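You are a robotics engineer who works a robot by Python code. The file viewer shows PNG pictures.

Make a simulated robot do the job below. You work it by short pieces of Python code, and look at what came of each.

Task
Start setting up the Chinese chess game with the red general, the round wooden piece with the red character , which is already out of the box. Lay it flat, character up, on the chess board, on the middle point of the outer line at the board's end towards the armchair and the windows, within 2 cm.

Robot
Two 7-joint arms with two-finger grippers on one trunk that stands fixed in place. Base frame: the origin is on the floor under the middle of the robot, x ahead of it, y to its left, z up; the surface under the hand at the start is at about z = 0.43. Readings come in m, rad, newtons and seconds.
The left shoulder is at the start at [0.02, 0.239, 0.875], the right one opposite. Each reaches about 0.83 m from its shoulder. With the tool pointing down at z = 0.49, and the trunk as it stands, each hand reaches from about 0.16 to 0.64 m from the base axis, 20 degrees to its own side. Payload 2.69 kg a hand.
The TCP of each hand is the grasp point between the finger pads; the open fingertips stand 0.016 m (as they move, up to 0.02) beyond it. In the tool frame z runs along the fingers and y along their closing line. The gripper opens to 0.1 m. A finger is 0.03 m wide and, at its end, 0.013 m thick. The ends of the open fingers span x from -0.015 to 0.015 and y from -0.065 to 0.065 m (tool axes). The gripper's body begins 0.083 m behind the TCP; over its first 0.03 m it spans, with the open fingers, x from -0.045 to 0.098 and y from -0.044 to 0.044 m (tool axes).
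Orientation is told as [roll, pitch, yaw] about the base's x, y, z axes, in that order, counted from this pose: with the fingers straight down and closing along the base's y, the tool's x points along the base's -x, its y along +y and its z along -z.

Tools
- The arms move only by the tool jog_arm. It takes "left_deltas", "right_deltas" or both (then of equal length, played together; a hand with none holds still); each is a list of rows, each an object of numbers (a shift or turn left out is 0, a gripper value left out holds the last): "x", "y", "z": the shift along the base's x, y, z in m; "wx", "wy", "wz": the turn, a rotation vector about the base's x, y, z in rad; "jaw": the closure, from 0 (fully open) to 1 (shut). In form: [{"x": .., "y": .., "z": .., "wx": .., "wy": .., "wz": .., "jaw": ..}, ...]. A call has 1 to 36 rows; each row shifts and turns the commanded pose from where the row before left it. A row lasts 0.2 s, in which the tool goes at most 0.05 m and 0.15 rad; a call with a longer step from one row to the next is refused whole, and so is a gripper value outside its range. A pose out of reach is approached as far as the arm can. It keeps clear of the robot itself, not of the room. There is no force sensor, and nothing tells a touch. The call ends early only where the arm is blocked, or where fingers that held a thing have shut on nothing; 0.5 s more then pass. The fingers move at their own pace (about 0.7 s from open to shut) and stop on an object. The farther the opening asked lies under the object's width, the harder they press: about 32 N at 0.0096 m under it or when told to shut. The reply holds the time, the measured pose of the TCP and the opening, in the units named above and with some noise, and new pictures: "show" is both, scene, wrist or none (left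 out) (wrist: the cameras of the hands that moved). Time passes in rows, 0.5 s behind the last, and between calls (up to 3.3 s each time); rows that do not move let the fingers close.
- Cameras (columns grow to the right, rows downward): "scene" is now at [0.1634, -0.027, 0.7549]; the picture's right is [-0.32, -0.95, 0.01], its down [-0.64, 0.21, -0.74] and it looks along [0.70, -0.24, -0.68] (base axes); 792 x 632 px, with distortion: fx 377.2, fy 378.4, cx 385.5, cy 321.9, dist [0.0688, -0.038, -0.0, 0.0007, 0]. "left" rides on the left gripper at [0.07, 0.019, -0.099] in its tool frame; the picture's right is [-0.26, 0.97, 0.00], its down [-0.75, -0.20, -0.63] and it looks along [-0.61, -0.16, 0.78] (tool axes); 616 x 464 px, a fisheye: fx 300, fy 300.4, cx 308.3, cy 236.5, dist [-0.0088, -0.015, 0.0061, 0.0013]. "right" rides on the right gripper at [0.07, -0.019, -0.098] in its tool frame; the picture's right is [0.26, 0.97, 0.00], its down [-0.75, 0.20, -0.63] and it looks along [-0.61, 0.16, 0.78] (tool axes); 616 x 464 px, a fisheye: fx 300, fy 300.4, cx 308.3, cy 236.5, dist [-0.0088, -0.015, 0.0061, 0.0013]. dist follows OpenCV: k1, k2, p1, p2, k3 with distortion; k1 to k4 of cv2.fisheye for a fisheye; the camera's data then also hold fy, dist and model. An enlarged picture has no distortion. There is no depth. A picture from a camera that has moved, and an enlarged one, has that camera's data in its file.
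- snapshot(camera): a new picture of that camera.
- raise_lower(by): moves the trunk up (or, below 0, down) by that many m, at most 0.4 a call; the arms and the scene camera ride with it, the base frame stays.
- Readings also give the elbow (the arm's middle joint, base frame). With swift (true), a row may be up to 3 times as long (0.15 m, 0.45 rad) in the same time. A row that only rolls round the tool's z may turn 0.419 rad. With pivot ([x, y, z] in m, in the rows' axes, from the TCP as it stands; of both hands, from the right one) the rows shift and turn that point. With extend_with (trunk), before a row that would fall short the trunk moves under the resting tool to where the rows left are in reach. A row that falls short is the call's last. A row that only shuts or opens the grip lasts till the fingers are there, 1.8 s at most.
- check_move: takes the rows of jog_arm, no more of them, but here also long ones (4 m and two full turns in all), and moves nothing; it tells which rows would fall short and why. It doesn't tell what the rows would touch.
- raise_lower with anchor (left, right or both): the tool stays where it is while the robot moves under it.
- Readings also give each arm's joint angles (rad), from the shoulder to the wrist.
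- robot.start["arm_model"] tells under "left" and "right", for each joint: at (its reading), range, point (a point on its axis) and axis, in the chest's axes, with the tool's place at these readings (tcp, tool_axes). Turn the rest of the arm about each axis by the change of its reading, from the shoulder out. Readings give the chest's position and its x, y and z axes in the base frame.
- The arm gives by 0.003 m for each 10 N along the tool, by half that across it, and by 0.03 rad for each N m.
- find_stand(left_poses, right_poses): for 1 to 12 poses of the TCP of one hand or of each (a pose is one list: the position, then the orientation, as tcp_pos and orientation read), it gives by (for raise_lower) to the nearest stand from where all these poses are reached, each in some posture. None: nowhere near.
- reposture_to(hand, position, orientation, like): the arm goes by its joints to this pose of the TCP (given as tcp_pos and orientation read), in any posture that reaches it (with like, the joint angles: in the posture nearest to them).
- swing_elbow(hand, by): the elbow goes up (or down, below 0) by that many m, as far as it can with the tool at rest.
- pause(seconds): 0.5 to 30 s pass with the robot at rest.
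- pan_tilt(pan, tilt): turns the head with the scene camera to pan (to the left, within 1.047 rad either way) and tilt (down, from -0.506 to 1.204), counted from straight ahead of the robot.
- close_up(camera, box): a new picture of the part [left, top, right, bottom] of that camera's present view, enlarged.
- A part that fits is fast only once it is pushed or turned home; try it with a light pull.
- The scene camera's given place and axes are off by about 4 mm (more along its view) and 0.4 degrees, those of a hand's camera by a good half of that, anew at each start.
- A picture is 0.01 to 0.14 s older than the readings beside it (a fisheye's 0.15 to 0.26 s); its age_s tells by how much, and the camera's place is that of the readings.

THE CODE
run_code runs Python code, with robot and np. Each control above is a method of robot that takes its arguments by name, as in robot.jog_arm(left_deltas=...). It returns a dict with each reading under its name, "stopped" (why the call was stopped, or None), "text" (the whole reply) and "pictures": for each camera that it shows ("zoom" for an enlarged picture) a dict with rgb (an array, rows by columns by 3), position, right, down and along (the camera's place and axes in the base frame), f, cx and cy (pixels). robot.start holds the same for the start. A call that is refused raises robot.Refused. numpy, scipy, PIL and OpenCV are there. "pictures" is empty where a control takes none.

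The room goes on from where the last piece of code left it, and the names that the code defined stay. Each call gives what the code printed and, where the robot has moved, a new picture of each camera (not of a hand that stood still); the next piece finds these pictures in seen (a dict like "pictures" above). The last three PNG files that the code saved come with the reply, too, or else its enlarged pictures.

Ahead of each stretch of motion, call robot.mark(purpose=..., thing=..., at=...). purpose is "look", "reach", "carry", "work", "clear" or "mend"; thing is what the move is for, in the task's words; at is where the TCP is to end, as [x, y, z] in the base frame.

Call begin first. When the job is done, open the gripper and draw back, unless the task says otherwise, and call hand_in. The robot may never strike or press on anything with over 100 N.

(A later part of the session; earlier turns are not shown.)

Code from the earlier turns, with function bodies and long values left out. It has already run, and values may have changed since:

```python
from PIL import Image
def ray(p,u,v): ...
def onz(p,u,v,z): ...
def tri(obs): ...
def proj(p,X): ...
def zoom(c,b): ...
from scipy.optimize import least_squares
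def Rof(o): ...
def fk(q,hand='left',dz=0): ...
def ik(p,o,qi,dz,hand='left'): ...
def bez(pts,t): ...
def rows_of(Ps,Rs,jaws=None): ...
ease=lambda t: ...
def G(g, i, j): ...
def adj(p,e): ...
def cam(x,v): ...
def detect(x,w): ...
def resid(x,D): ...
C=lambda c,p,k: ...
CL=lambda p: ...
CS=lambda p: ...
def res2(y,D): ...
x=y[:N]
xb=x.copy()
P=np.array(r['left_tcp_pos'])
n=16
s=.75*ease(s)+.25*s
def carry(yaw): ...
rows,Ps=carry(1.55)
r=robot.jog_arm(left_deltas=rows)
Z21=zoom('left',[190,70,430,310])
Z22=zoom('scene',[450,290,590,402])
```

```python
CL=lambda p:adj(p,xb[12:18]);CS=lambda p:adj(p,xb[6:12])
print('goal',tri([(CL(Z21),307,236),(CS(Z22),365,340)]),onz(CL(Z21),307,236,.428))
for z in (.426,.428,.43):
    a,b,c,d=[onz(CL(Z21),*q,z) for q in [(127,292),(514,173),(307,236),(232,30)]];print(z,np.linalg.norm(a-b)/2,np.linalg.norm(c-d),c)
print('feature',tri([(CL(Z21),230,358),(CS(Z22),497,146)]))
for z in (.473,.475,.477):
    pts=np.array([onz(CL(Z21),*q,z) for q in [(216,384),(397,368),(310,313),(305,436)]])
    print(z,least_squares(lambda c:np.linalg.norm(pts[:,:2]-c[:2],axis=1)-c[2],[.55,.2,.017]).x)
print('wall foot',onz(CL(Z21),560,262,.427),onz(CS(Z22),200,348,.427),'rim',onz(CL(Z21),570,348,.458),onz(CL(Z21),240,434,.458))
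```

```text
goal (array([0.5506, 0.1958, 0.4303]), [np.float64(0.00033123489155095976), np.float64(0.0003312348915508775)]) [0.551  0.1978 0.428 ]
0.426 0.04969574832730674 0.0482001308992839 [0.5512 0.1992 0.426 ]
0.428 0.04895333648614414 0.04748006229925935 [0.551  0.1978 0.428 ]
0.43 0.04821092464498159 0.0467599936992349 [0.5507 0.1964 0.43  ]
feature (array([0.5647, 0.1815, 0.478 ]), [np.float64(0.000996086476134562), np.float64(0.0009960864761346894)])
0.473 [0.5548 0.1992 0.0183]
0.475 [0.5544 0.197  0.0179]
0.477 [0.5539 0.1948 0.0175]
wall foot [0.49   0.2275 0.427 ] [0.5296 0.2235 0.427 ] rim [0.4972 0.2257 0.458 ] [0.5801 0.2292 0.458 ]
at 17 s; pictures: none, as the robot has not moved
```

```python
P=np.array(r['left_tcp_pos']);T=P+[-.003,.0004,0];T[2]=.452
n=6;s=ease(np.linspace(0,1,n+1))
Ps=[bez([P,[T[0],T[1],.468],T],t) for t in s]
robot.mark(purpose='carry',thing='red general',at=T.tolist())
r=robot.jog_arm(left_deltas=rows_of(Ps,[np.eye(3)]*(n+1)))
print(r['text'])
Z23=zoom('left',[190,70,430,310])
Z24=zoom('scene',[450,290,590,402])
```

```text
clock: 18.7
left_tcp_pos: [0.5509, 0.1972, 0.452]
left_orientation: [0.001, -0.252, 1.549]
left_grip_width: 0.0404
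left_joint angles: [1.899, -0.159, 0.073, 1.197, -0.396, -0.763, 2.025]
left_elbow: [0.3328, 0.1848, 0.869]
right_tcp_pos: [0.4302, 0.0084, 0.5514]
right_orientation: [0.001, 0.001, 0.0]
right_grip_width: 0.0999
right_joint angles: [1.871, 0.131, 1.103, 1.627, 1.855, 1.141, -1.775]
right_elbow: [0.332, -0.2533, 0.8783]
left joints allow a turn about the tool's z of: [5.236, -1.222]
trunk travel left (down, up): [-0.022, 0.668]
chest position: [0.0139, -0.0007, 0.7946]
chest axes: [[0.9999, 0.0, -0.0173], [0.0, 1.0, 0.0], [0.0173, 0.0, 0.9999]]
head pan, tilt: [0.698, 0.501]
{'position': array([0.5319, 0.1038, 0.5301]), 'right': array([-0.9607,  0.2696,  0.0671]), 'down': array([0.2142, 0.5651, 0.7967]), 'along': array([ 0.1768,  0.7797, -0.6007]), 'f': 639.8, 'cx': 302.8, 'cy': 436.6, 'age_s': 0.206}
{'position': array([0.1526, 0.0592, 0.6958]), 'right': array([ 0.6433, -0.7656, -0.0111]), 'down': array([-0.3827, -0.3089, -0.8707]), 'along': array([ 0.6632,  0.5644, -0.4916]), 'f': 2145.7, 'cx': -358.1, 'cy': 180.3, 'age_s': 0.035}
at 19 s; pictures: scene, left, 080_zoom.png, 081_zoom.png
```

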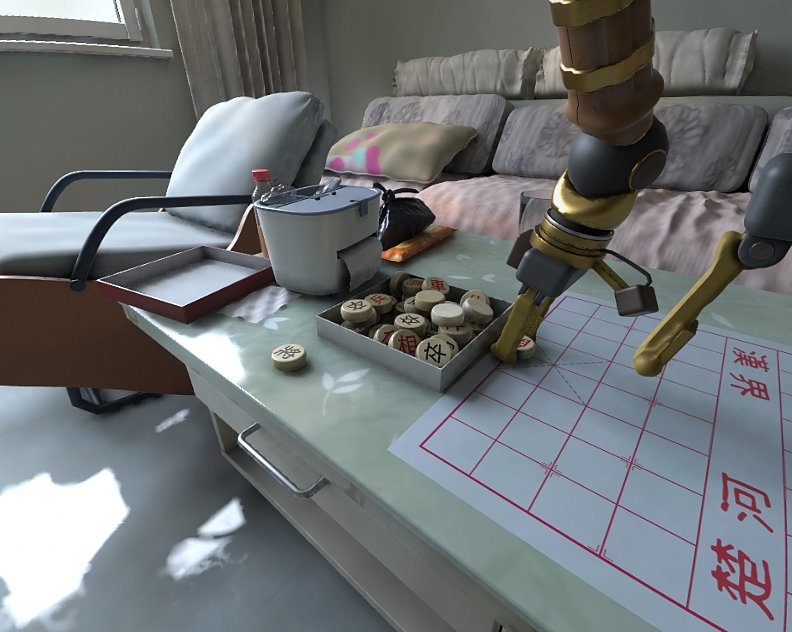

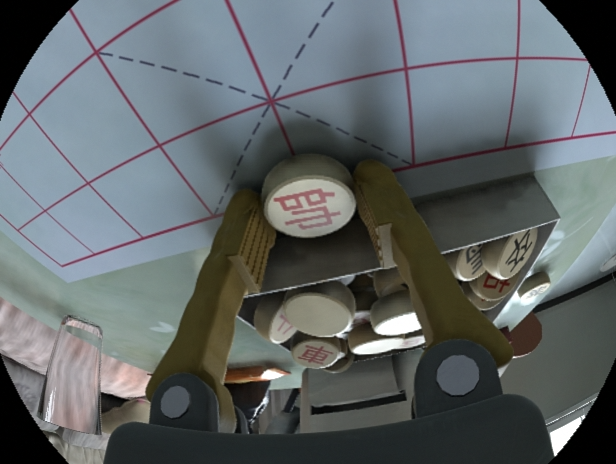

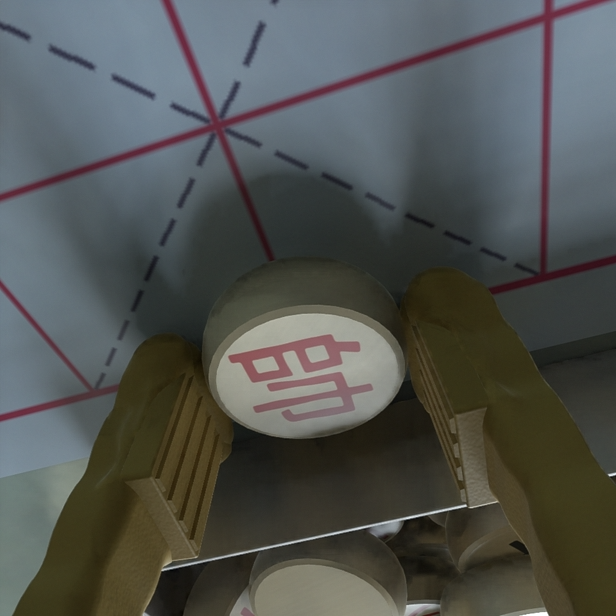

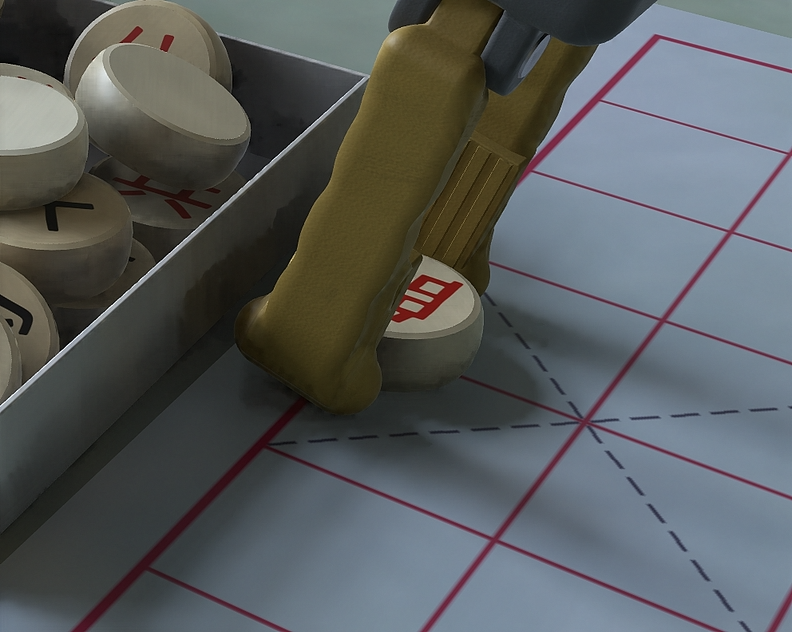

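```python
P=np.array(r['left_tcp_pos']);T=P+[0,-.008,.115]
n=7;s=ease(np.linspace(0,1,n+1))
Ps=[bez([P,P+[0,-.008,.04],T],t) for t in s]
robot.mark(purpose='clear',thing='red general',at=T.tolist())
r=robot.jog_arm(left_deltas=[dict(jaw=.4)]+rows_of(Ps,[np.eye(3)]*(n+1),.4*(1-s)))
print(r['text'])
Z25=zoom('left',[220,10,400,150])
Z26=zoom('scene',[450,290,590,402])
```

```text
clock: 21.0
left_tcp_pos: [0.5512, 0.1883, 0.5668]
left_orientation: [0.003, -0.251, 1.549]
left_grip_width: 0.098
left_joint angles: [2.164, -0.136, 0.143, 1.309, -0.372, -0.916, 1.984]
left_elbow: [0.3018, 0.1914, 0.9498]
right_tcp_pos: [0.4315, 0.0083, 0.5507]
right_orientation: [0.001, 0.003, 0.0]
right_grip_width: 0.0999
right_joint angles: [1.871, 0.131, 1.103, 1.627, 1.857, 1.143, -1.775]
right_elbow: [0.332, -0.2533, 0.8783]
left joints allow a turn about the tool's z of: [5.236, -1.222]
trunk travel left (down, up): [-0.022, 0.668]
chest position: [0.0139, -0.0007, 0.7945]
chest axes: [[0.9998, 0.0, -0.0174], [0.0, 1.0, 0.0], [0.0174, 0.0, 0.9998]]
head pan, tilt: [0.698, 0.501]
{'position': array([0.531 , 0.0945, 0.6449]), 'right': array([-0.9609,  0.2687,  0.0678]), 'down': array([0.2146, 0.5666, 0.7956]), 'along': array([ 0.1754,  0.779 , -0.602 ]), 'f': 777.2, 'cx': 301.6, 'cy': 810.6, 'age_s': 0.215}
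{'position': array([0.1526, 0.0592, 0.6956]), 'right': array([ 0.6433, -0.7656, -0.0112]), 'down': array([-0.3828, -0.3089, -0.8707]), 'along': array([ 0.6631,  0.5643, -0.4917]), 'f': 2145.7, 'cx': -358.1, 'cy': 180.3, 'age_s': 0.044}
at 21 s; pictures: scene, left, 084_zoom.png, 085_zoom.png
```

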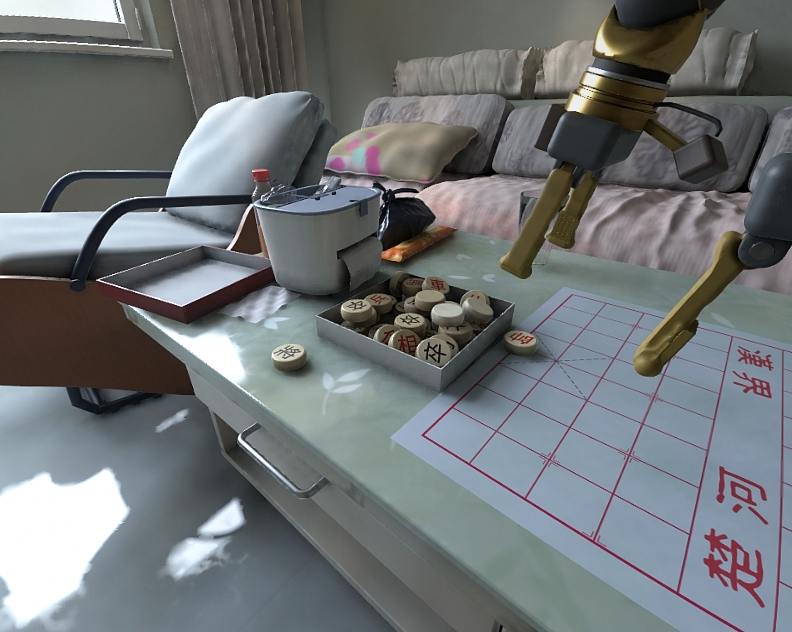

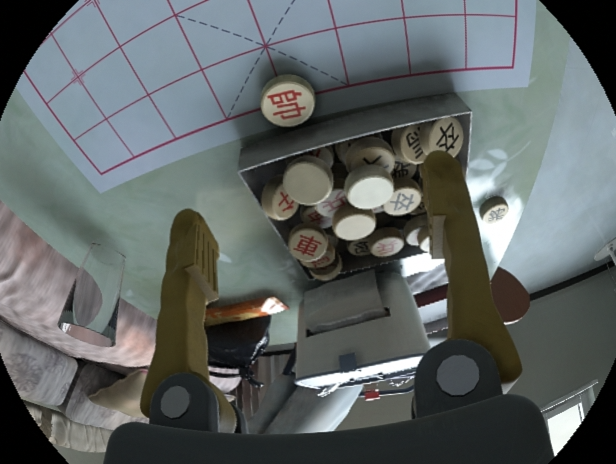

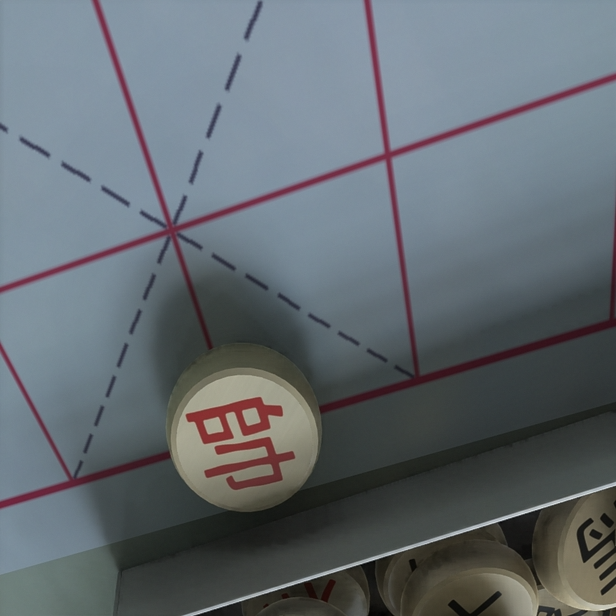

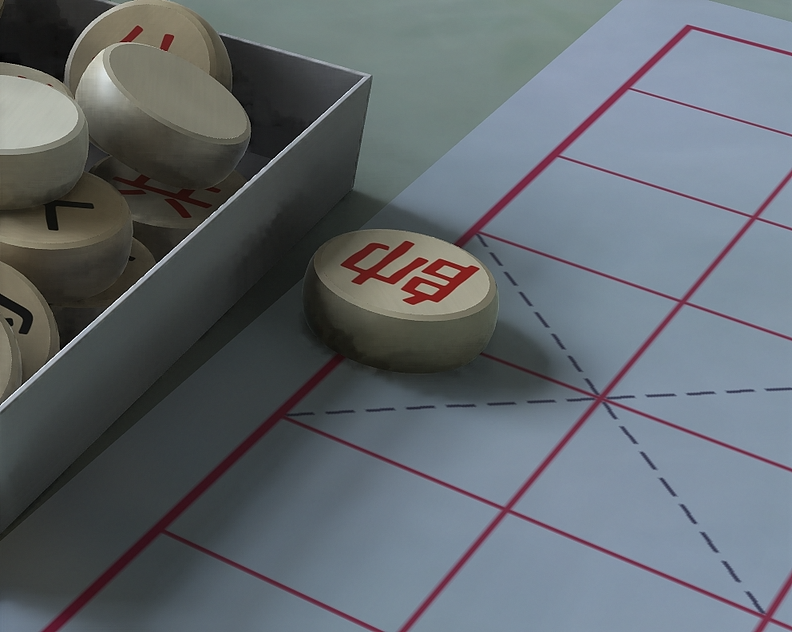

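```python
S4=seen['scene'];L4=seen['left'];R4=robot.snapshot(camera='right')['pictures']['right']
a=onz(CL(Z25),74,481,.428);b=onz(CL(Z25),417,379,.428);g=(a+b)/2
th=np.arctan2(*(a-b)[[1,0]]);print('goal now',g,np.degrees(th))
c=tri([(CL(Z25),244,441),(CS(Z26),402,271)]);print('piece',c,'offset',np.linalg.norm(c[0][:2]-g[:2]), onz(CL(Z25),244,441,.4435))
views=[('s',S4,2),('l',L4,6),('r',R4,9),('s',Z26,2)]
x=xb.copy();x[0],x[1],x[3]=g[0],g[1],th
def setg(v):
    z=x.copy();z[[0,1,3]]=v;return z
for w in (.35,.2):
    D=detect(x,w);s=least_squares(lambda v:resid(setg(v),D),x[[0,1,3]],loss='soft_l1',x_scale=.002);x=setg(s.x)
print([len(d) for d in D],x[:6],'turn deg',np.degrees(x[3]-xb[3]))
for ij in [(0,4.5),(0,0),(4.5,-.5),(-4.5,-.5),(4.5,9.5),(-4.5,9.5)]:
    d=G(x[:6],*ij)-G(xb[:6],*ij);print(ij,d,np.linalg.norm(d))
Image.fromarray(R4['rgb']).save('right_end.png')
```

```text
goal now [0.5634 0.2004 0.428 ] -1.1225316258634659
piece (array([0.5606, 0.1945, 0.4438]), [np.float64(0.0007855358594151848), np.float64(0.0007855358594151237)]) offset 0.006521886580278549 [0.5607 0.1955 0.4435]
[115, 64, 216, 35] [ 0.5652  0.1979  0.4279 -0.0142  0.0494  0.0481] turn deg -1.2289141359568352
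(0, 4.5) [0.0067 0.0002 0.    ] 0.006696485990848176
(0, 0) [0.0113 0.0001 0.    ] 0.011337513678060632
(4.5, -0.5) [ 0.0118 -0.0046  0.    ] 0.012709112700060967
(-4.5, -0.5) [0.0119 0.0049 0.    ] 0.012841409285506412
(4.5, 9.5) [ 0.0015 -0.0046  0.    ] 0.004838839594883089
(-4.5, 9.5) [0.0016 0.0049 0.    ] 0.005176351556844718
at 21 s; pictures: right_end.png
```

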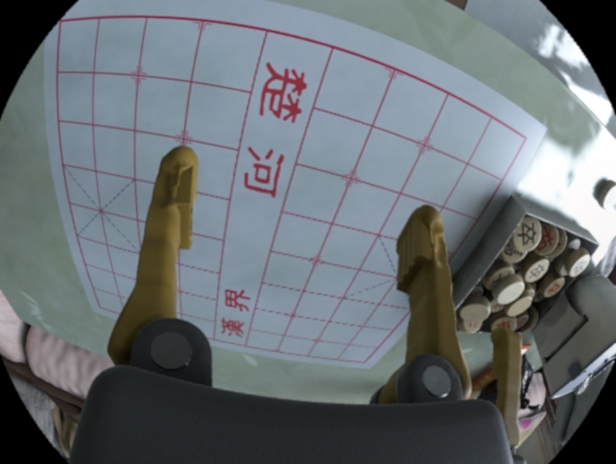

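Request:
hand_in()

```text
Handed in.
```

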